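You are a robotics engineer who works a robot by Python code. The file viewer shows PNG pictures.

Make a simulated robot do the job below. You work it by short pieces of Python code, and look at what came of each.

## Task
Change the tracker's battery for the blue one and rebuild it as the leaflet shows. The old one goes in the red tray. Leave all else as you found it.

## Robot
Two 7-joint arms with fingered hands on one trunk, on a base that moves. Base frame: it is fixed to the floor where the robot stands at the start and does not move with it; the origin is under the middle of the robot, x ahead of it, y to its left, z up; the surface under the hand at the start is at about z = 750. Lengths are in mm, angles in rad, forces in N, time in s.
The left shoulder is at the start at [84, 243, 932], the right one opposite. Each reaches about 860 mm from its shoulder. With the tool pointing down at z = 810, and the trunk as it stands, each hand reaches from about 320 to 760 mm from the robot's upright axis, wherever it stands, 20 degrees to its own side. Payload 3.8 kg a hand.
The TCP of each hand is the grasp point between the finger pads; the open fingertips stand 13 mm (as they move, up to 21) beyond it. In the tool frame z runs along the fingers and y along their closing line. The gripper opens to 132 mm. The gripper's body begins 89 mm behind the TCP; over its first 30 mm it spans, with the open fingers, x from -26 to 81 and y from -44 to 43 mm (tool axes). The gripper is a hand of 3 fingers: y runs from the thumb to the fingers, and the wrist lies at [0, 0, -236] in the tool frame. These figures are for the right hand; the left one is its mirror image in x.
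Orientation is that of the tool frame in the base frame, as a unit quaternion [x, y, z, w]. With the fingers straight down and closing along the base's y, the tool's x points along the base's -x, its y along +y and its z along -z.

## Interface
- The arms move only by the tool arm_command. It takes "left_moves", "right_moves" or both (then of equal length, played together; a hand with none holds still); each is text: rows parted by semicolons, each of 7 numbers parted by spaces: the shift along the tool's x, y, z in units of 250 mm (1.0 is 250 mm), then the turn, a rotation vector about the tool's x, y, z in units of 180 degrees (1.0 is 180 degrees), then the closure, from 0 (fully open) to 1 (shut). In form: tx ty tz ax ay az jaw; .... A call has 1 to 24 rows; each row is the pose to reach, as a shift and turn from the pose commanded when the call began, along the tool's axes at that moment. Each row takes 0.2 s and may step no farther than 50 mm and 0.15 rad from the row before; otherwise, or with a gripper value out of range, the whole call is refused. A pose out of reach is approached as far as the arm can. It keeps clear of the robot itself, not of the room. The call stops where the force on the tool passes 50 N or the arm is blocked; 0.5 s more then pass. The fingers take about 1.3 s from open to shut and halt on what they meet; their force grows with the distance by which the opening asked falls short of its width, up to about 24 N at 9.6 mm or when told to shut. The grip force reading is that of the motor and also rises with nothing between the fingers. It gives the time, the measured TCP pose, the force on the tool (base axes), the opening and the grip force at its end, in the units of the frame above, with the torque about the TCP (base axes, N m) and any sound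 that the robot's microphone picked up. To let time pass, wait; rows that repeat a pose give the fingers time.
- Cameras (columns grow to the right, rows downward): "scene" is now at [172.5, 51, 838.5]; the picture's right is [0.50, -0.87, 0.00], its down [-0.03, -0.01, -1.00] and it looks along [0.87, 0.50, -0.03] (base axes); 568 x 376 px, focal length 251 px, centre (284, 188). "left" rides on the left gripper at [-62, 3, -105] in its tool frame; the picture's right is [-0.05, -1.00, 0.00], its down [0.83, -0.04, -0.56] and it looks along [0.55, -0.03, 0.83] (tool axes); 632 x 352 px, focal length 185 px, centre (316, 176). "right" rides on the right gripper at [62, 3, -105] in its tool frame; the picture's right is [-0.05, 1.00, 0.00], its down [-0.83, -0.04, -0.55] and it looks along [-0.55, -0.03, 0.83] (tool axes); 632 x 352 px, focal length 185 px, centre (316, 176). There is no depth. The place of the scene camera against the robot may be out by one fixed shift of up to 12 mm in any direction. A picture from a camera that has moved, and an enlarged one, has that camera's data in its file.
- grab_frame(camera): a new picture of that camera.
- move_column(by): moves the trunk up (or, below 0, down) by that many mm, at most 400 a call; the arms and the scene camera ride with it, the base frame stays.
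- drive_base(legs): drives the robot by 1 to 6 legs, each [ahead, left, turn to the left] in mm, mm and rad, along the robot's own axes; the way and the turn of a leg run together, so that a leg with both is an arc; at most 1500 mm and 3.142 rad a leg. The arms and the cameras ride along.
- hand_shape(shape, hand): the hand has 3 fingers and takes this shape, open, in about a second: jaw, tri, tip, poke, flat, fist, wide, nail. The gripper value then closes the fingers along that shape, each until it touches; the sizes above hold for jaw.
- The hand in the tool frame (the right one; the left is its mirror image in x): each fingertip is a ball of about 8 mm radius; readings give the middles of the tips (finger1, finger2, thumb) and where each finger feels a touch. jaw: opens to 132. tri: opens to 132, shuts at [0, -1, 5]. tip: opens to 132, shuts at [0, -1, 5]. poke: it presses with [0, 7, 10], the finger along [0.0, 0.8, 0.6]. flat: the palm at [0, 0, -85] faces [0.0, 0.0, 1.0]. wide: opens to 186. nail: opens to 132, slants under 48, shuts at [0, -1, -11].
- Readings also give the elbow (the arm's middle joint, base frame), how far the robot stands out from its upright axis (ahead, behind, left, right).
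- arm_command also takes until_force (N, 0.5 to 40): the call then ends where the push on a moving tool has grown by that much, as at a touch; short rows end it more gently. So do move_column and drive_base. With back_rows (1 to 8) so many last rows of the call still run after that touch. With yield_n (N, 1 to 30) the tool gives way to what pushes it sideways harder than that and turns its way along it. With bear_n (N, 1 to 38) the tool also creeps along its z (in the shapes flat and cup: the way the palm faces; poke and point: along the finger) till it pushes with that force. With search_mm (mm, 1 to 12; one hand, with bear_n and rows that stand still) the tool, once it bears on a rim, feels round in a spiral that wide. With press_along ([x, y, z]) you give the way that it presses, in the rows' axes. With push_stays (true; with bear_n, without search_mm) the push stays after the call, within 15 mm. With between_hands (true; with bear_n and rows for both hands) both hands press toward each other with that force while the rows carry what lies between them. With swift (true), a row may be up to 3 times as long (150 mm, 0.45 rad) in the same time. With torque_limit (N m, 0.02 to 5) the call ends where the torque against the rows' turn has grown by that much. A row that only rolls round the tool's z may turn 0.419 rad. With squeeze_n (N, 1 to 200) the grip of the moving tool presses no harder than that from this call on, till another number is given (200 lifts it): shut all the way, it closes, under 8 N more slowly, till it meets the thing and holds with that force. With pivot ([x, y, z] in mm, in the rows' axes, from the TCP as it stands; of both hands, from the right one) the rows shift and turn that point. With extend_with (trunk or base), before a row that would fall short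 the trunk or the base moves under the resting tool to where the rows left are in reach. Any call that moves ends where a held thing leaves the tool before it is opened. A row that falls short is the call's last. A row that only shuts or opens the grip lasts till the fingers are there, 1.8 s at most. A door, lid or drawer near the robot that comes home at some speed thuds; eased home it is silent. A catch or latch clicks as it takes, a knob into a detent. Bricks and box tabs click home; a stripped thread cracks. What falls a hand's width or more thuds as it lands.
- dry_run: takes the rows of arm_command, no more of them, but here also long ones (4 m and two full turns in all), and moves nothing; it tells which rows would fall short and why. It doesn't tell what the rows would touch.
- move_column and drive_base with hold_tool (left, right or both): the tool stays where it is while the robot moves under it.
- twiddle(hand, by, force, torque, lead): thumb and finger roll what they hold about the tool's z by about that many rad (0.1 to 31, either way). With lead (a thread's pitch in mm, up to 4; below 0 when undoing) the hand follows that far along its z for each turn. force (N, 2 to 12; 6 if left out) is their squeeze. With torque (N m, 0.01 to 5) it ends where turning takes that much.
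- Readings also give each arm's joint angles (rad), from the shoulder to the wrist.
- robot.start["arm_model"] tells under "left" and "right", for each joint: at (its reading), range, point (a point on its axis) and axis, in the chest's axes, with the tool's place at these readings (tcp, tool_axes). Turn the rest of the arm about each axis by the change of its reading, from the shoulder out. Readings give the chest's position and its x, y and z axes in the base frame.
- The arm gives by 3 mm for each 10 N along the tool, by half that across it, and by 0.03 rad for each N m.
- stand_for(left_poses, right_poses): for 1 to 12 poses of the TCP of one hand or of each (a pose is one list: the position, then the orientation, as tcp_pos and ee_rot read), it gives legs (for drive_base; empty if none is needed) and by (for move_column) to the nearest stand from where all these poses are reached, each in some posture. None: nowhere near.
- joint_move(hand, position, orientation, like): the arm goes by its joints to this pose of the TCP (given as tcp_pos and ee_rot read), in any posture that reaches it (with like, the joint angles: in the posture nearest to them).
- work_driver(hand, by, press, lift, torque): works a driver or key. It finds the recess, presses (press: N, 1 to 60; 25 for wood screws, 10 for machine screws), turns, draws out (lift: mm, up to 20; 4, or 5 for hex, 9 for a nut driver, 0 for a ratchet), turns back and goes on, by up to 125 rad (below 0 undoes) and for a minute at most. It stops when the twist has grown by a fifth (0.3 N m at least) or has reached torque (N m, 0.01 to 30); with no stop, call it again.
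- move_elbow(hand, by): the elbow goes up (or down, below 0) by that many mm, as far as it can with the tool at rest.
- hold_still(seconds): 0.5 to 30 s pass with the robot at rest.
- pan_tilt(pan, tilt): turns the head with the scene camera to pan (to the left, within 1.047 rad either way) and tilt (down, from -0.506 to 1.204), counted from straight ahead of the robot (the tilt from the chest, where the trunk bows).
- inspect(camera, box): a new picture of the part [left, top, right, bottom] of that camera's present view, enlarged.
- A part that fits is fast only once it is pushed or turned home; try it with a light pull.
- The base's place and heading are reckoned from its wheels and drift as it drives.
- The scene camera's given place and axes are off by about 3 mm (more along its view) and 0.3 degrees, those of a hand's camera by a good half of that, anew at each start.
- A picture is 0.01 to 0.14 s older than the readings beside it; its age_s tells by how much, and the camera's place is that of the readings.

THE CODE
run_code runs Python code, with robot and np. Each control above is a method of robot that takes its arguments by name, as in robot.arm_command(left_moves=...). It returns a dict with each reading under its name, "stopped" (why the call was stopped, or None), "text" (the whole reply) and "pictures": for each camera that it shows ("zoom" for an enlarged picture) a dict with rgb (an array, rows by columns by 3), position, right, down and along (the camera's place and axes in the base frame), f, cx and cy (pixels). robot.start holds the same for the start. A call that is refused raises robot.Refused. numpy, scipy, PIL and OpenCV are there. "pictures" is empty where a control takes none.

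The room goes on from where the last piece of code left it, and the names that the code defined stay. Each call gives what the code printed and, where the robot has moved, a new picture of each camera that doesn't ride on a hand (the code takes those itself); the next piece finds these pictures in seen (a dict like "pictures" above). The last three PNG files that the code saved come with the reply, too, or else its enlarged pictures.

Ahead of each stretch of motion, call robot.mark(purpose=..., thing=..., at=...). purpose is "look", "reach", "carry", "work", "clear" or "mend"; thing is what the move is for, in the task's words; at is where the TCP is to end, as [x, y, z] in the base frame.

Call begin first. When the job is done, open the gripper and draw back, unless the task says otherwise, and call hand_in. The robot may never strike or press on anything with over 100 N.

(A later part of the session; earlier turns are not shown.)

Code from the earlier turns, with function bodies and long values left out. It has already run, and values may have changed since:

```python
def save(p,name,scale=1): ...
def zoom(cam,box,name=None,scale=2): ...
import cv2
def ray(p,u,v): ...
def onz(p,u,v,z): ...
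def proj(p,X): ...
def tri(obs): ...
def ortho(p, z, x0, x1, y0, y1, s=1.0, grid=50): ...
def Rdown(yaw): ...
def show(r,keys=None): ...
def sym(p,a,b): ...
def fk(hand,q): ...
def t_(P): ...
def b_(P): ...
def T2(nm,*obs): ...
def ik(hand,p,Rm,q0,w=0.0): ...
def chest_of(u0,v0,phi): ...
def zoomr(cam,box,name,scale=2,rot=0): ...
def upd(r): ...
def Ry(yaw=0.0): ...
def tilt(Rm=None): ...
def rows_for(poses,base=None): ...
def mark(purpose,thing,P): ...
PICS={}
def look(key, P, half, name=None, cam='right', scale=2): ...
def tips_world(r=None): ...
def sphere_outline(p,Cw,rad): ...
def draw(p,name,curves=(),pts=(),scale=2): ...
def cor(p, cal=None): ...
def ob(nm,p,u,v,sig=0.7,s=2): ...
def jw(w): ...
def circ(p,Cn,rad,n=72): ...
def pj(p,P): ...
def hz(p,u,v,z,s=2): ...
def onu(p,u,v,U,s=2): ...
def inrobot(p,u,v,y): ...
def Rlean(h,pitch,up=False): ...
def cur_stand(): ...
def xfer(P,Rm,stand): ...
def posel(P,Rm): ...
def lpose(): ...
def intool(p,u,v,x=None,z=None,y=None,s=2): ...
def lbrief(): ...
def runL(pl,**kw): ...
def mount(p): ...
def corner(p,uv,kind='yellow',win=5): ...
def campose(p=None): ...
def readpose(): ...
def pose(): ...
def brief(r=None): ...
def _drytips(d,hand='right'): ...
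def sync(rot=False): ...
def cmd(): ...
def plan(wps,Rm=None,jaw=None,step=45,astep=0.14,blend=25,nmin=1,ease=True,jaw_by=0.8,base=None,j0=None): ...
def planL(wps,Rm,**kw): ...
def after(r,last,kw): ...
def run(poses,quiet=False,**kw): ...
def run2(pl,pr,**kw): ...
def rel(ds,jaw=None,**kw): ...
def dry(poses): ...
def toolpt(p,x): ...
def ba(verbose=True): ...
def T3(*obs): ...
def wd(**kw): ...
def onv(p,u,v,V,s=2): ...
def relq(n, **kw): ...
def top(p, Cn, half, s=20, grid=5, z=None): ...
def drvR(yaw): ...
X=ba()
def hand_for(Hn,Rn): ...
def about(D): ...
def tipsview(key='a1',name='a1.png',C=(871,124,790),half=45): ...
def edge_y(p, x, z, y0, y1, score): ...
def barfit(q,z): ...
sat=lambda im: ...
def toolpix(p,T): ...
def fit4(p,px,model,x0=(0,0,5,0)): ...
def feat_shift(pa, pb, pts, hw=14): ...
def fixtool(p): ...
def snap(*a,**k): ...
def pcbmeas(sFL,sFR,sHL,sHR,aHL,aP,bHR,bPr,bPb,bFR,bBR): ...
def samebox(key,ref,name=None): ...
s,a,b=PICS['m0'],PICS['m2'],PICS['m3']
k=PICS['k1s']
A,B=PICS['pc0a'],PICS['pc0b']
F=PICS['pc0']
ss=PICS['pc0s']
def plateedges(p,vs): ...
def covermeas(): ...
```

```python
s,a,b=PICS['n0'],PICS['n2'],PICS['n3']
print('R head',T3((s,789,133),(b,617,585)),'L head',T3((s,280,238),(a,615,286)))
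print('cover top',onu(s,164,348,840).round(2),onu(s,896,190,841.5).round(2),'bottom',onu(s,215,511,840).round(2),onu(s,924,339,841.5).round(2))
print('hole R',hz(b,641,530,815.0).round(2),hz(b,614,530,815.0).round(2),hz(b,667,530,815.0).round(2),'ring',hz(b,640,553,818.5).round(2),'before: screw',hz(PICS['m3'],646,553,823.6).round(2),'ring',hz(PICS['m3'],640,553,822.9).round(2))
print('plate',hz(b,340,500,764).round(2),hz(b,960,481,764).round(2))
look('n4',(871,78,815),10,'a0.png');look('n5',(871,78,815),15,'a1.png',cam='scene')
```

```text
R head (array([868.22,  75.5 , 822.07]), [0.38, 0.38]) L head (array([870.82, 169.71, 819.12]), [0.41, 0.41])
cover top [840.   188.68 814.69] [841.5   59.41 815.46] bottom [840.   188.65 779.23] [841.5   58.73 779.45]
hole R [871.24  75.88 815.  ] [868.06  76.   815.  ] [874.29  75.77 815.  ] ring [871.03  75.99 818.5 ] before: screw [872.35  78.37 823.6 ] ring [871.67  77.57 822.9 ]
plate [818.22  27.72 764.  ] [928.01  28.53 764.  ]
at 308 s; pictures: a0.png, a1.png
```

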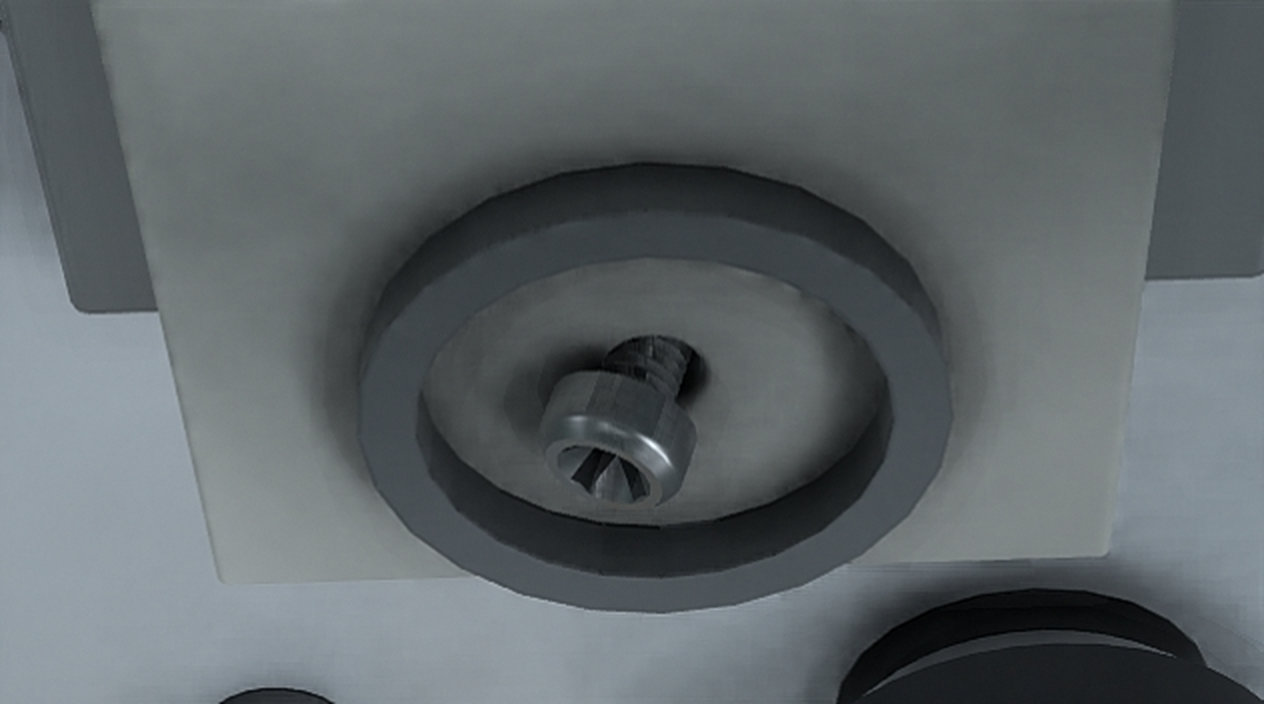

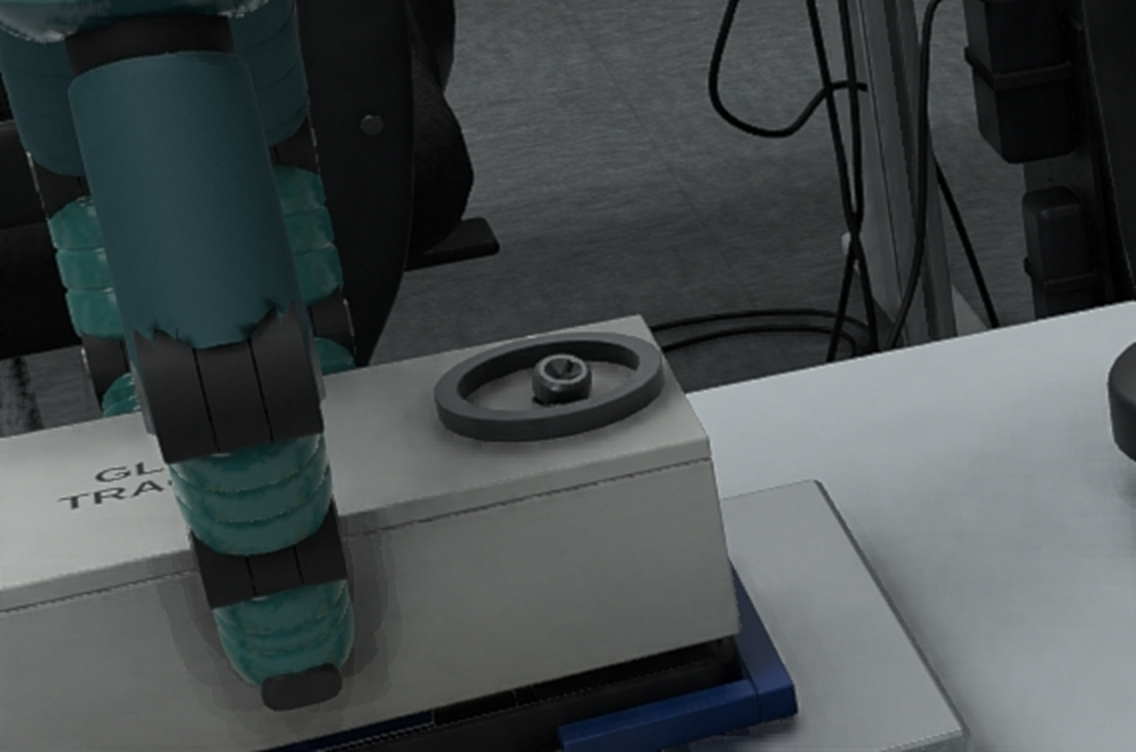

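```python
mark('mend','cover',(870.5,123.4,805))
r=rel([(0.7,0,0.2),(1.1,0,1.2),(1.1,0,2.3)])
def cshots():
    samebox('n0','k1s','a1.png');samebox('n2','k1a','a0.png');samebox('n3','k1b','a2.png')
cshots()
```

```text
t 308.5 P [870.09 122.29 805.44] (read [869.35 121.79 805.4 ] ) rot [ 2.  1. 17.] F [ 0.6  0.3 -0.8] T [-0.04  0.04  0.03] w 53.2 gf 10.2
    right_fingertips: [[12.1, 34.6, 4.7], [-11.8, 35.6, 4.8], [0.3, -35.9, 3.4]]
    right_touch: [[11.8, 29.5, 4.7], [-11.6, 28.4, 5.3], [0.1, -28.6, 3.9]]
    right_joint angles: [1.424, 0.724, -0.981, 0.894, 1.285, -1.501, 0.778]
    cmd [870.3 123.4 805.1] meas-cmd [-0.21 -1.11  0.34]
at 309 s; pictures: scene, a1.png, a0.png, a2.png
```

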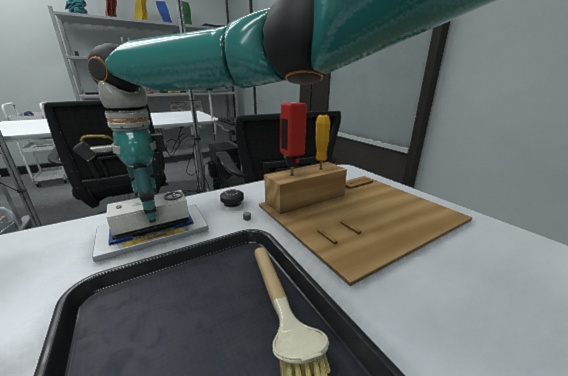

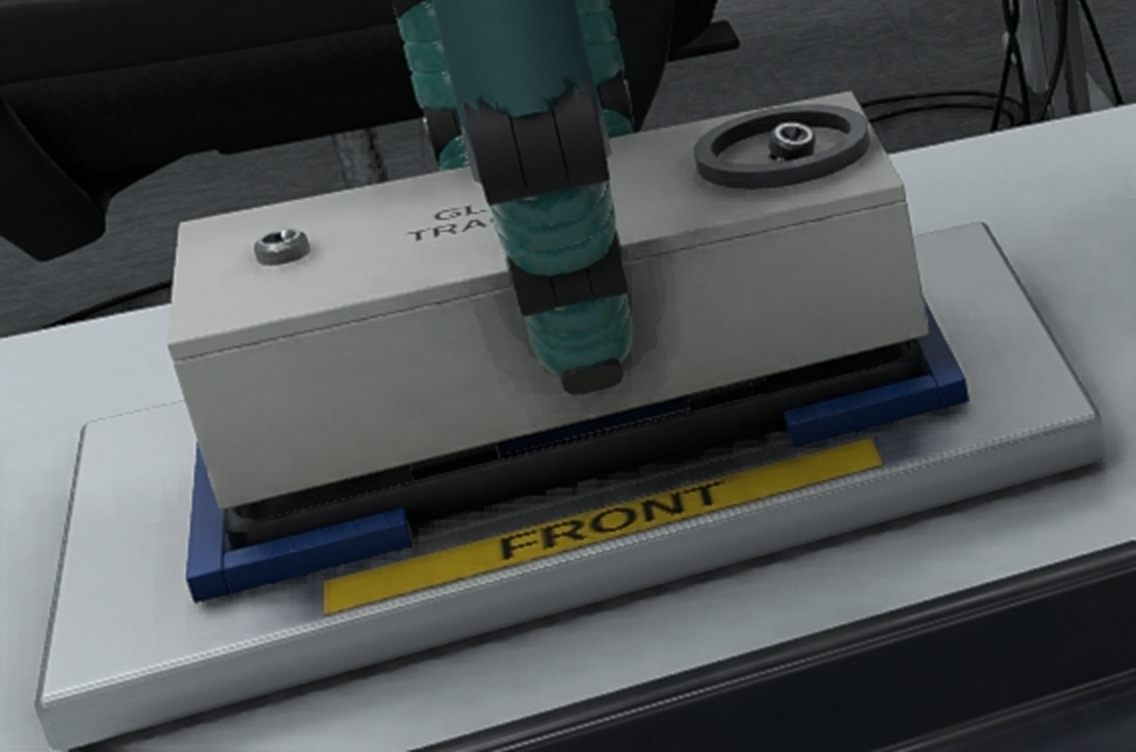

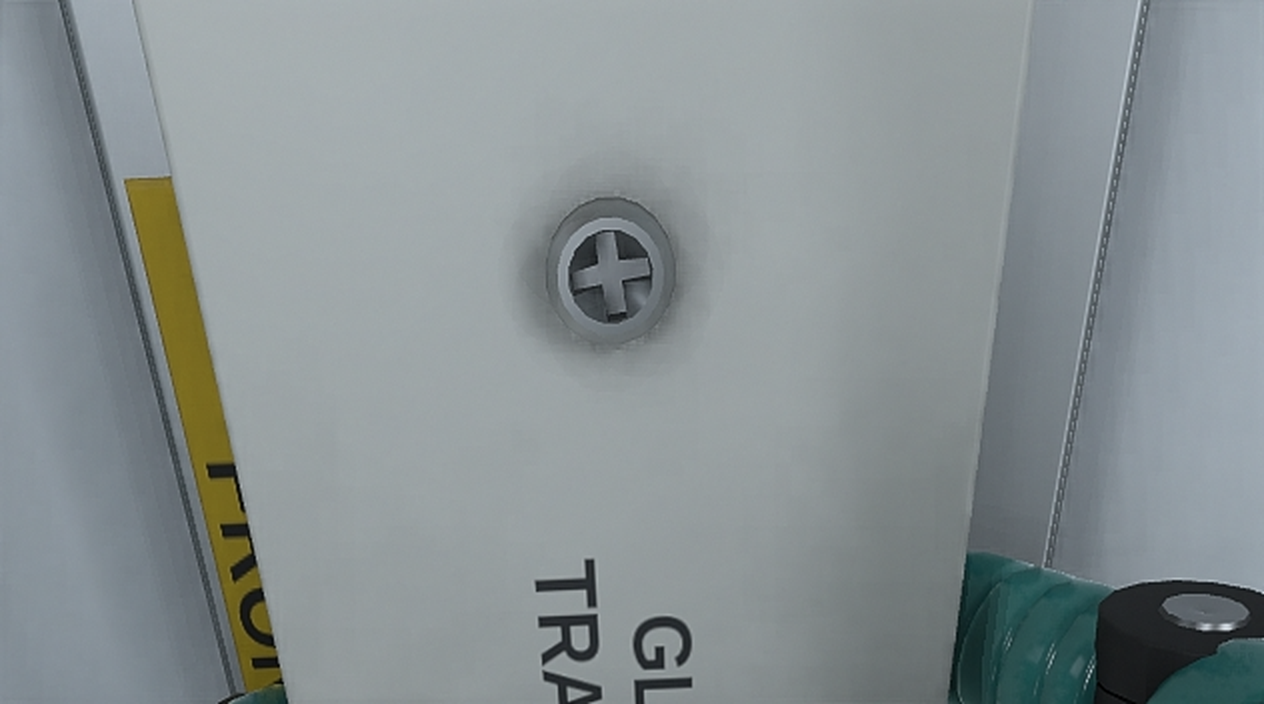

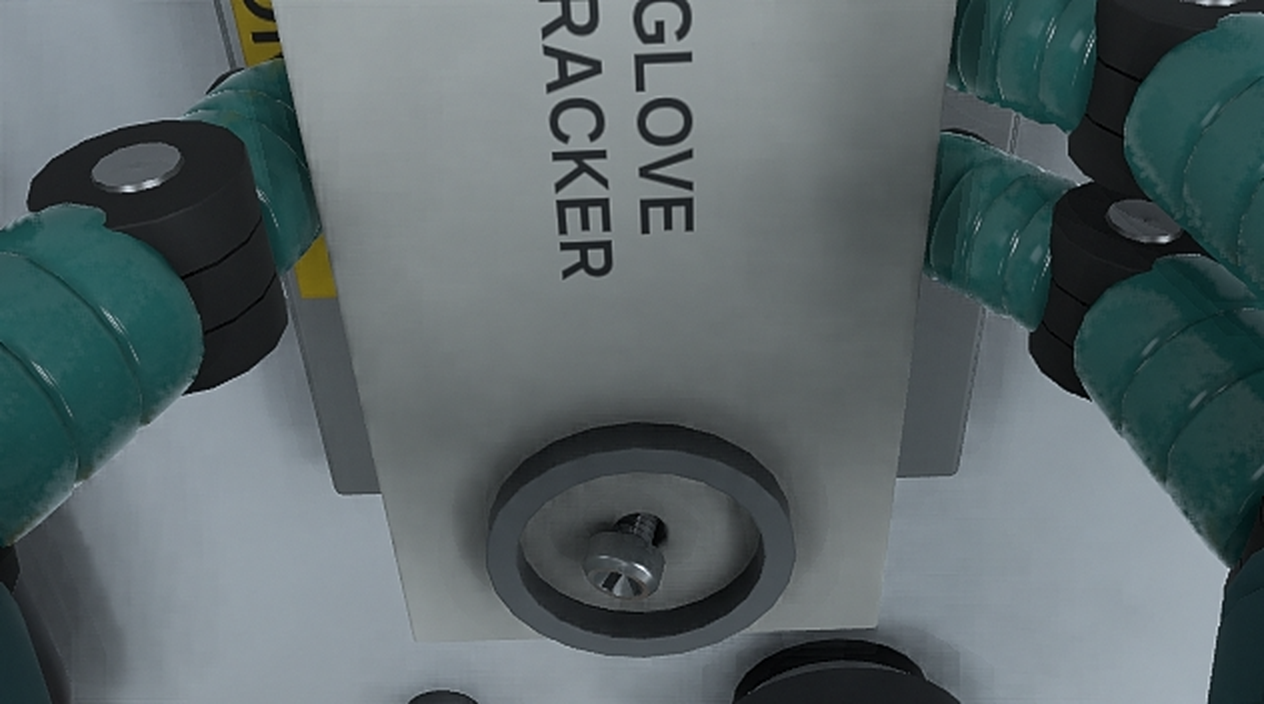

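```python
r=rel([(0.5,0.4,0.7),(0.7,0.6,1.4),(0.7,0.6,1.4)])
cshots()
```

```text
t 309.2 P [870.8  123.73 806.28] (read [870.56 123.57 805.9 ] ) rot [ 1.  2. 17.] F [ 0.3 -0.4  0.6] T [0.02 0.02 0.  ] w 53.2 gf 10.1
    right_fingertips: [[12.1, 34.6, 4.7], [-11.8, 35.6, 4.8], [0.3, -35.9, 3.4]]
    right_touch: [[12.3, 29.7, 5.9], [-12.7, 28.7, 4.6], [-0.7, -29.3, 4.2]]
    right_joint angles: [1.429, 0.719, -0.981, 0.885, 1.285, -1.503, 0.773]
    cmd [871.  124.  806.5] meas-cmd [-0.2  -0.27 -0.22]
at 309 s; pictures: scene, a1.png, a0.png, a2.png
```

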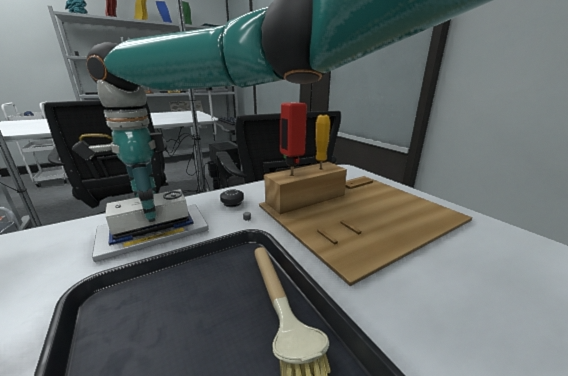

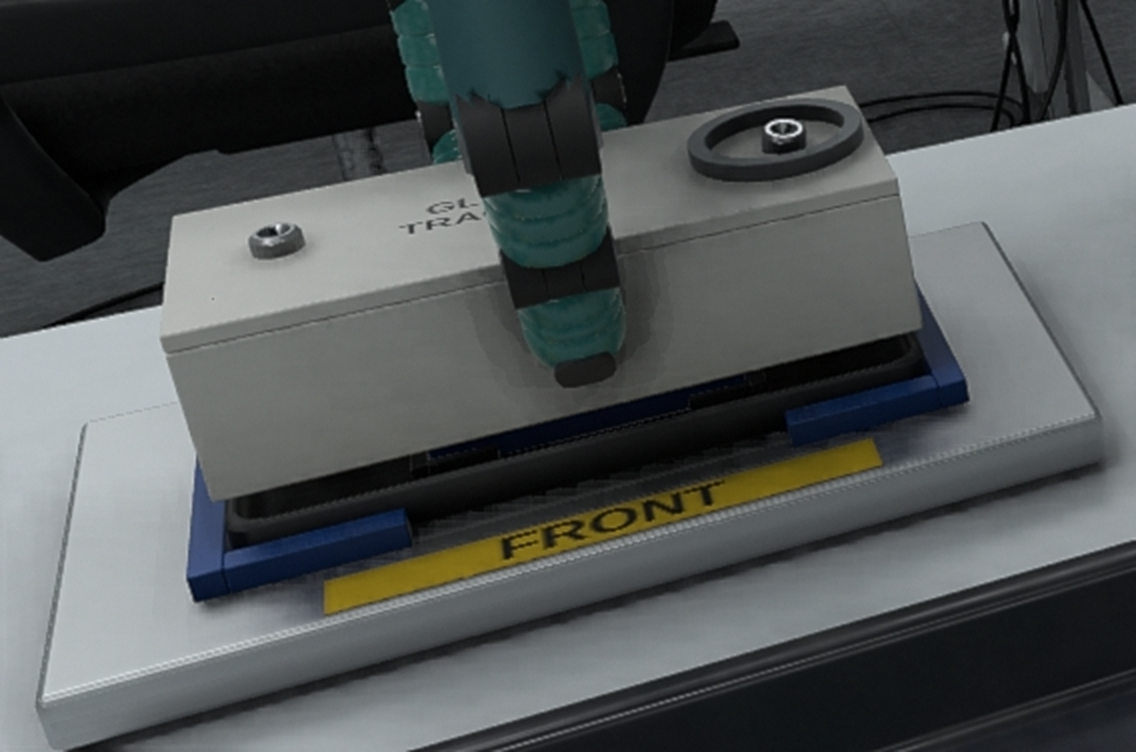

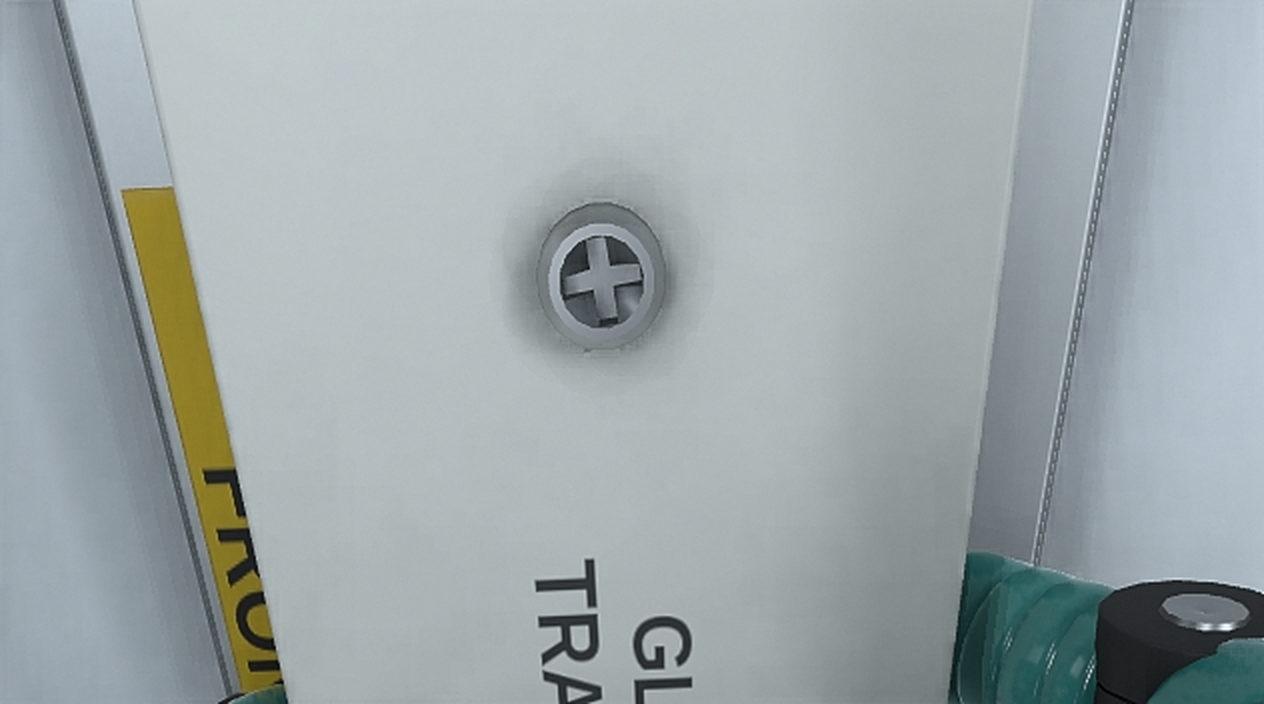

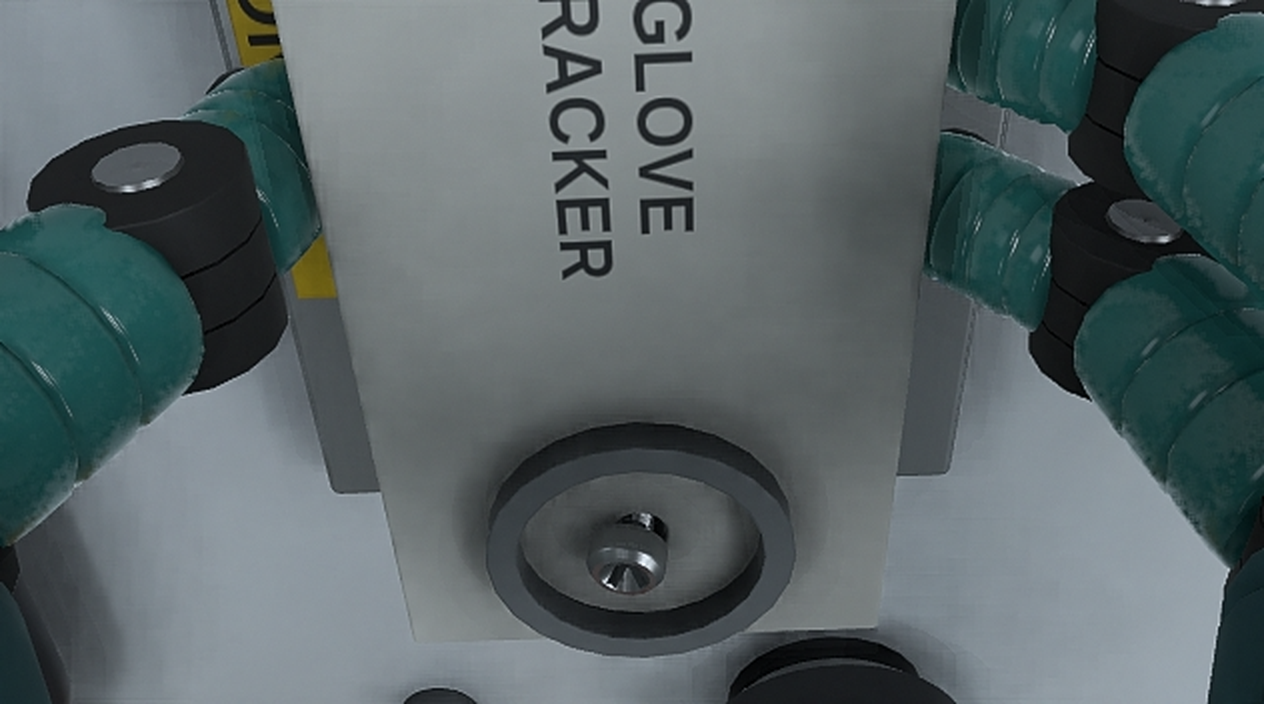

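```python
s,a,b=PICS['n0'],PICS['n2'],PICS['n3']
n4=look('n4',(871,78,817),10,'a0.png');look('n5',(871,78,815),15,'a1.png',cam='scene')
print('R head',T3((s,783,127),(b,625,578)),'L head',T3((s,276,229),(a,602,282)))
print('cover top',onu(s,161,339,841).round(2),onu(s,893,179,842.5).round(2),'bottom',onu(s,211,500,841).round(2),onu(s,921,328,842.5).round(2))
print('hole R',hz(b,641,530,817.0).round(2),'plate',hz(b,332,493,764).round(2),hz(b,950,474,764).round(2))
```

```text
R head (array([870.12,  76.28, 822.87]), [0.44, 0.44]) L head (array([871.04, 170.72, 820.83]), [0.35, 0.35])
cover top [841.   188.86 816.05] [842.5   59.53 817.54] bottom [841.   188.89 781.1 ] [842.5   58.84 781.62]
hole R [872.24  76.94 817.  ] plate [817.01  28.27 764.  ] [927.84  29.32 764.  ]
at 309 s; pictures: a0.png, a1.png
```

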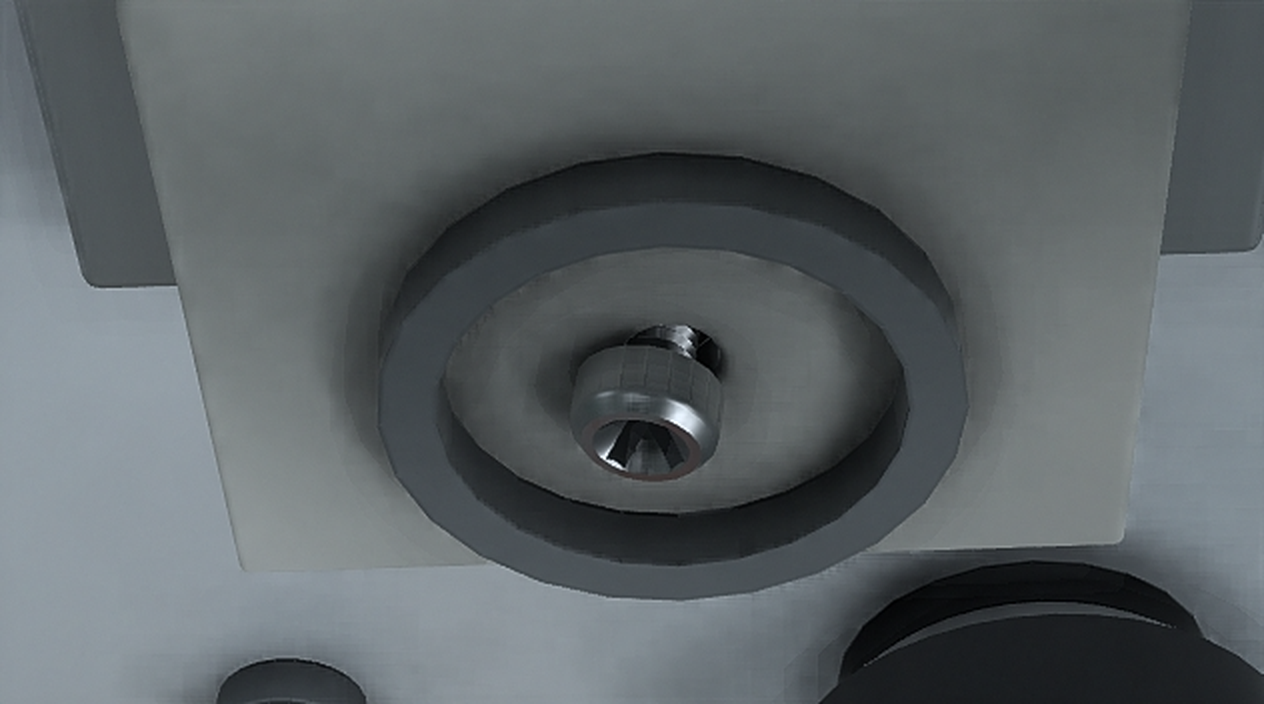

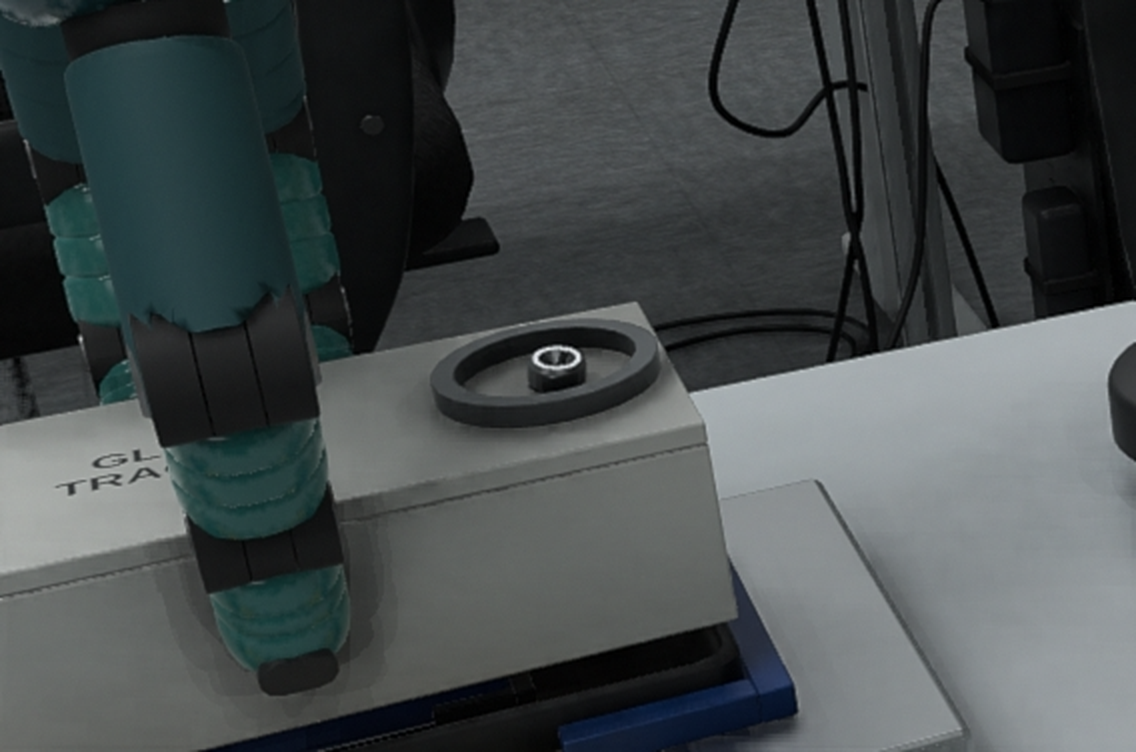

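```python
r=rel([(0,0,0.7),(0,0,1.35),(0,0,1.35)])
cshots();look('n4',(871,78,818),10,'a0.png')
```

```text
t 309.9 P [869.86 124.49 807.49] (read [870.26 124.76 808.2 ] ) rot [ 2.  2. 18.] F [ 0.8  0.1 -1.2] T [-0.01  0.03  0.01] w 53.2 gf 10.0
    right_fingertips: [[12.1, 34.6, 4.7], [-11.8, 35.6, 4.8], [0.3, -35.9, 3.4]]
    right_touch: [[12.0, 28.9, 4.8], [-11.3, 29.6, 4.8], [-0.6, -29.4, 4.2]]
    right_joint angles: [1.429, 0.721, -0.979, 0.89, 1.285, -1.506, 0.778]
    cmd [871.   124.   807.85] meas-cmd [-1.14  0.49 -0.36]
at 310 s; pictures: scene, a1.png, a2.png, a0.png
```

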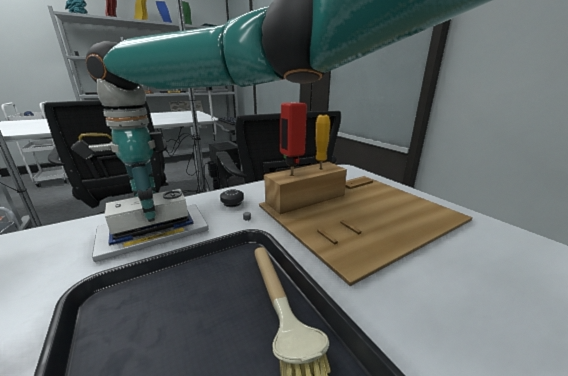

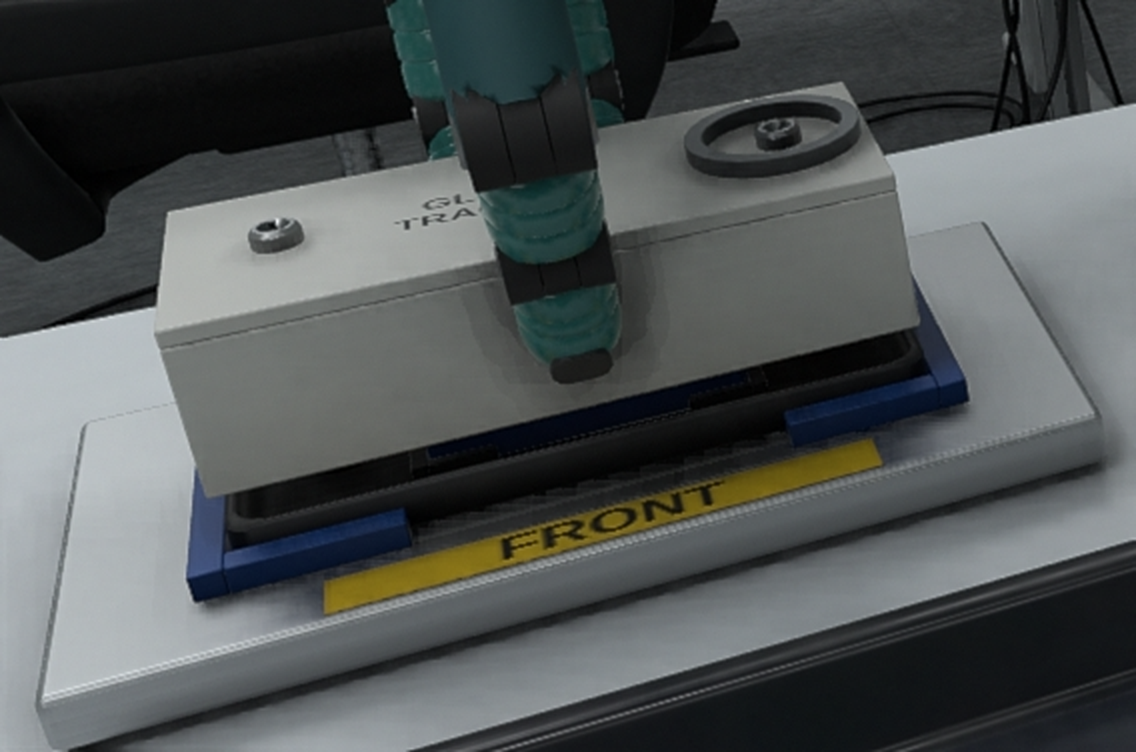

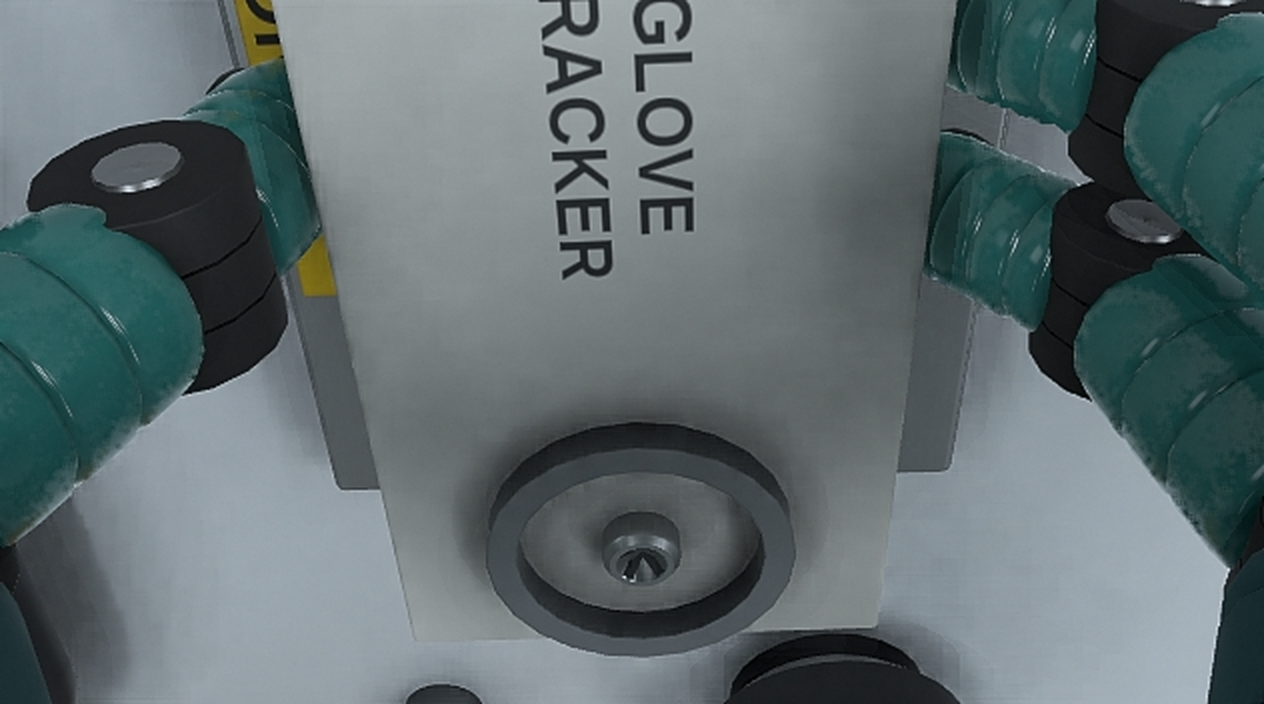

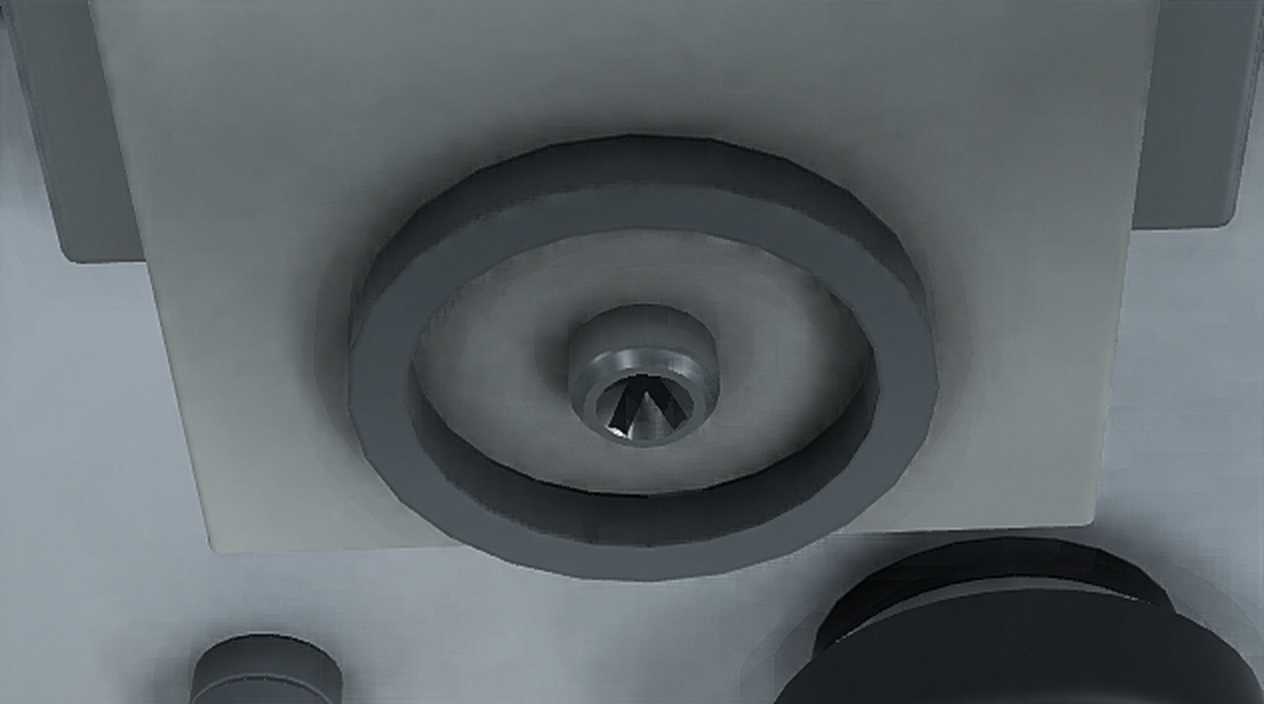

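```python
s,a,b=PICS['n0'],PICS['n2'],PICS['n3']
ap=feat_shift(PICS['m2'],a,[(608,268)],hw=40);print(ap)
print('R head',T3((s,775,124),(b,642,566)),'L head',T3((s,275,225),(a,*ap[0])))
print('scene v',onu(s,275,225,870.3).round(2),onu(s,775,124,871.4).round(2))
print('cover top',onu(s,155,335,840.5).round(2),onu(s,889,175,842).round(2),'bottom',onu(s,207,497,840.5).round(2),onu(s,918,326,842).round(2))
print('hole R',hz(b,641,530,818.0).round(2),'plate',hz(b,337,490,764).round(2),hz(b,951,470,764).round(2),np.nanmean(np.array(plateedges(a,[185,175,165,155]))[:,1:]))
```

```text
[(np.float64(607.0), np.float64(286.0))]
R head (array([870.67,  78.02, 823.15]), [0.12, 0.12]) L head (array([869.81, 170.74, 822.13]), [0.53, 0.53])
scene v [870.3  170.26 822.03] [871.4   77.89 822.96]
cover top [840.5  189.47 817.26] [842.    60.23 818.8 ] bottom [840.5  189.27 782.13] [842.    59.44 782.47]
hole R [870.66  78.32 818.  ] plate [816.52  29.39 764.  ] [926.36  30.7  764.  ] 869.89375
at 310 s; pictures: none, as the robot has not moved
```

```python
mark('carry','cover',(870.9,123.7,799))
r=rel([(0.05,-0.05,-0.8),(0.05,-0.1,-1.8),(0.05,-0.1,-3.0)],until_force=3)
cshots()
```

```text
t 310.9 P [870.88 124.42 805.49] (read [870.74 124.04 805.  ] ) rot [ 2.  1. 18.] F [ 0.1 -0.3  0. ] T [0.01 0.01 0.01] w 53.2 gf 10.5
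    right_fingertips: [[12.1, 34.6, 4.7], [-11.8, 35.6, 4.8], [0.3, -35.9, 3.4]]
    right_touch: [[11.9, 28.9, 5.3], [-13.0, 28.5, 5.5], [-0.1, -29.4, 3.6]]
    right_joint angles: [1.429, 0.717, -0.981, 0.878, 1.283, -1.499, 0.77]
    cmd [871.05 123.9  804.85] meas-cmd [-0.17  0.52  0.64]
at 311 s; pictures: scene, a1.png, a0.png, a2.png
```

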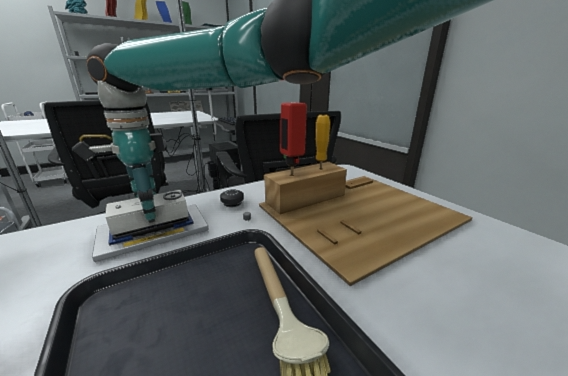

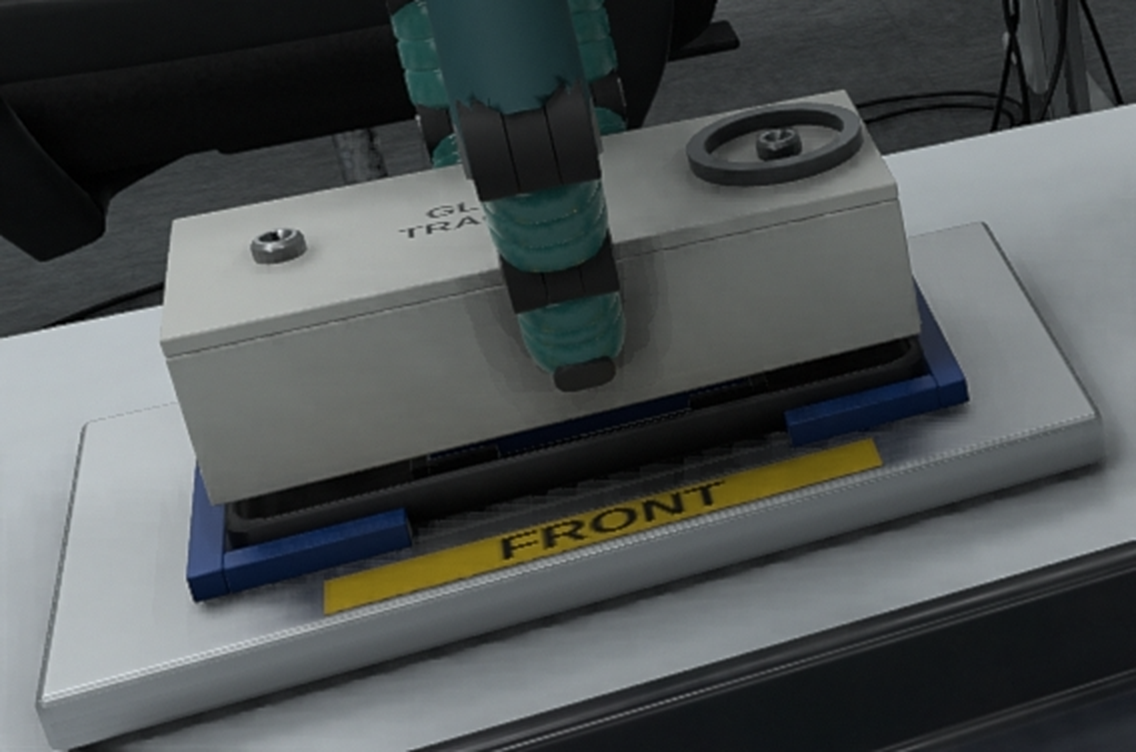

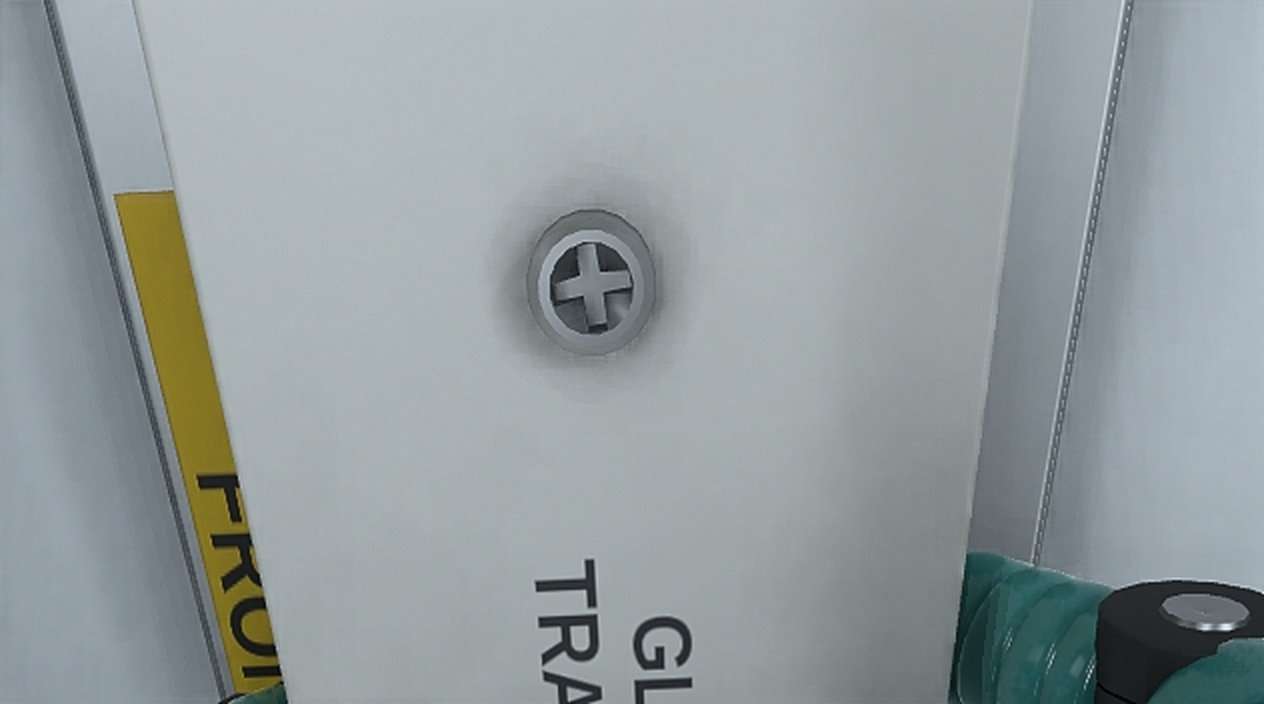

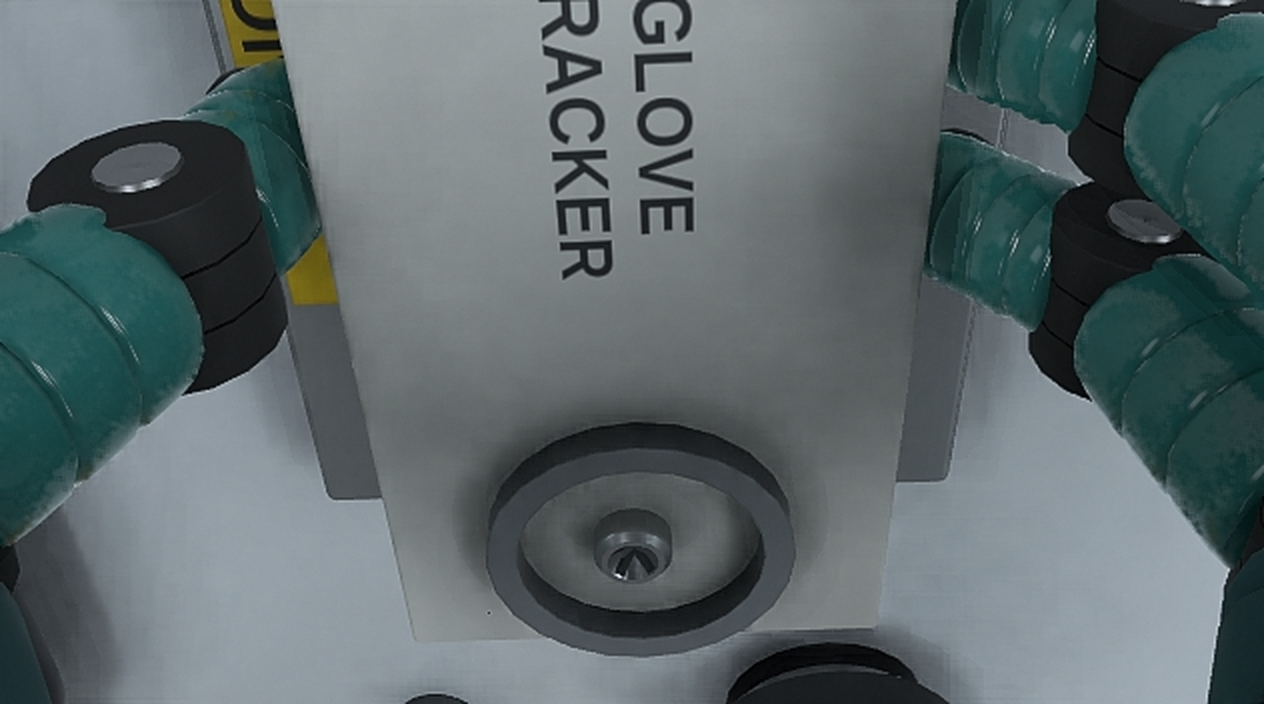

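```python
r=rel([(-0.4,-0.15,-1.2),(-0.6,-0.25,-2.8),(-0.6,-0.25,-4.2),(-0.6,-0.25,-5.4),(-0.6,-0.25,-6.6),(-0.6,-0.25,-7.8)],until_force=3)
cshots()
```

```text
t 312.9 P [870.72 124.53 799.6 ] (read [870.32 124.63 800.1 ] ) rot [ 2.  1. 18.] F [ 0.6 -0.1  0.4] T [-0.01 -0.01  0.03] w 53.2 gf 10.2
    right_fingertips: [[12.1, 34.6, 4.7], [-11.8, 35.6, 4.8], [0.3, -35.9, 3.4]]
    right_touch: [[11.6, 29.4, 5.5], [-10.9, 28.9, 4.8], [-0.2, -29.0, 3.9]]
    right_joint angles: [1.422, 0.71, -0.979, 0.873, 1.278, -1.492, 0.77]
    stopped in row 6 (right hand): the force on the tool changed by as much as was asked; the commanded pose now lies on the row's line, as far along as the tool got
    cmd [870.85 123.32 798.51] meas-cmd [-0.13  1.22  1.09]
at 313 s; pictures: scene, a1.png, a0.png, a2.png
```

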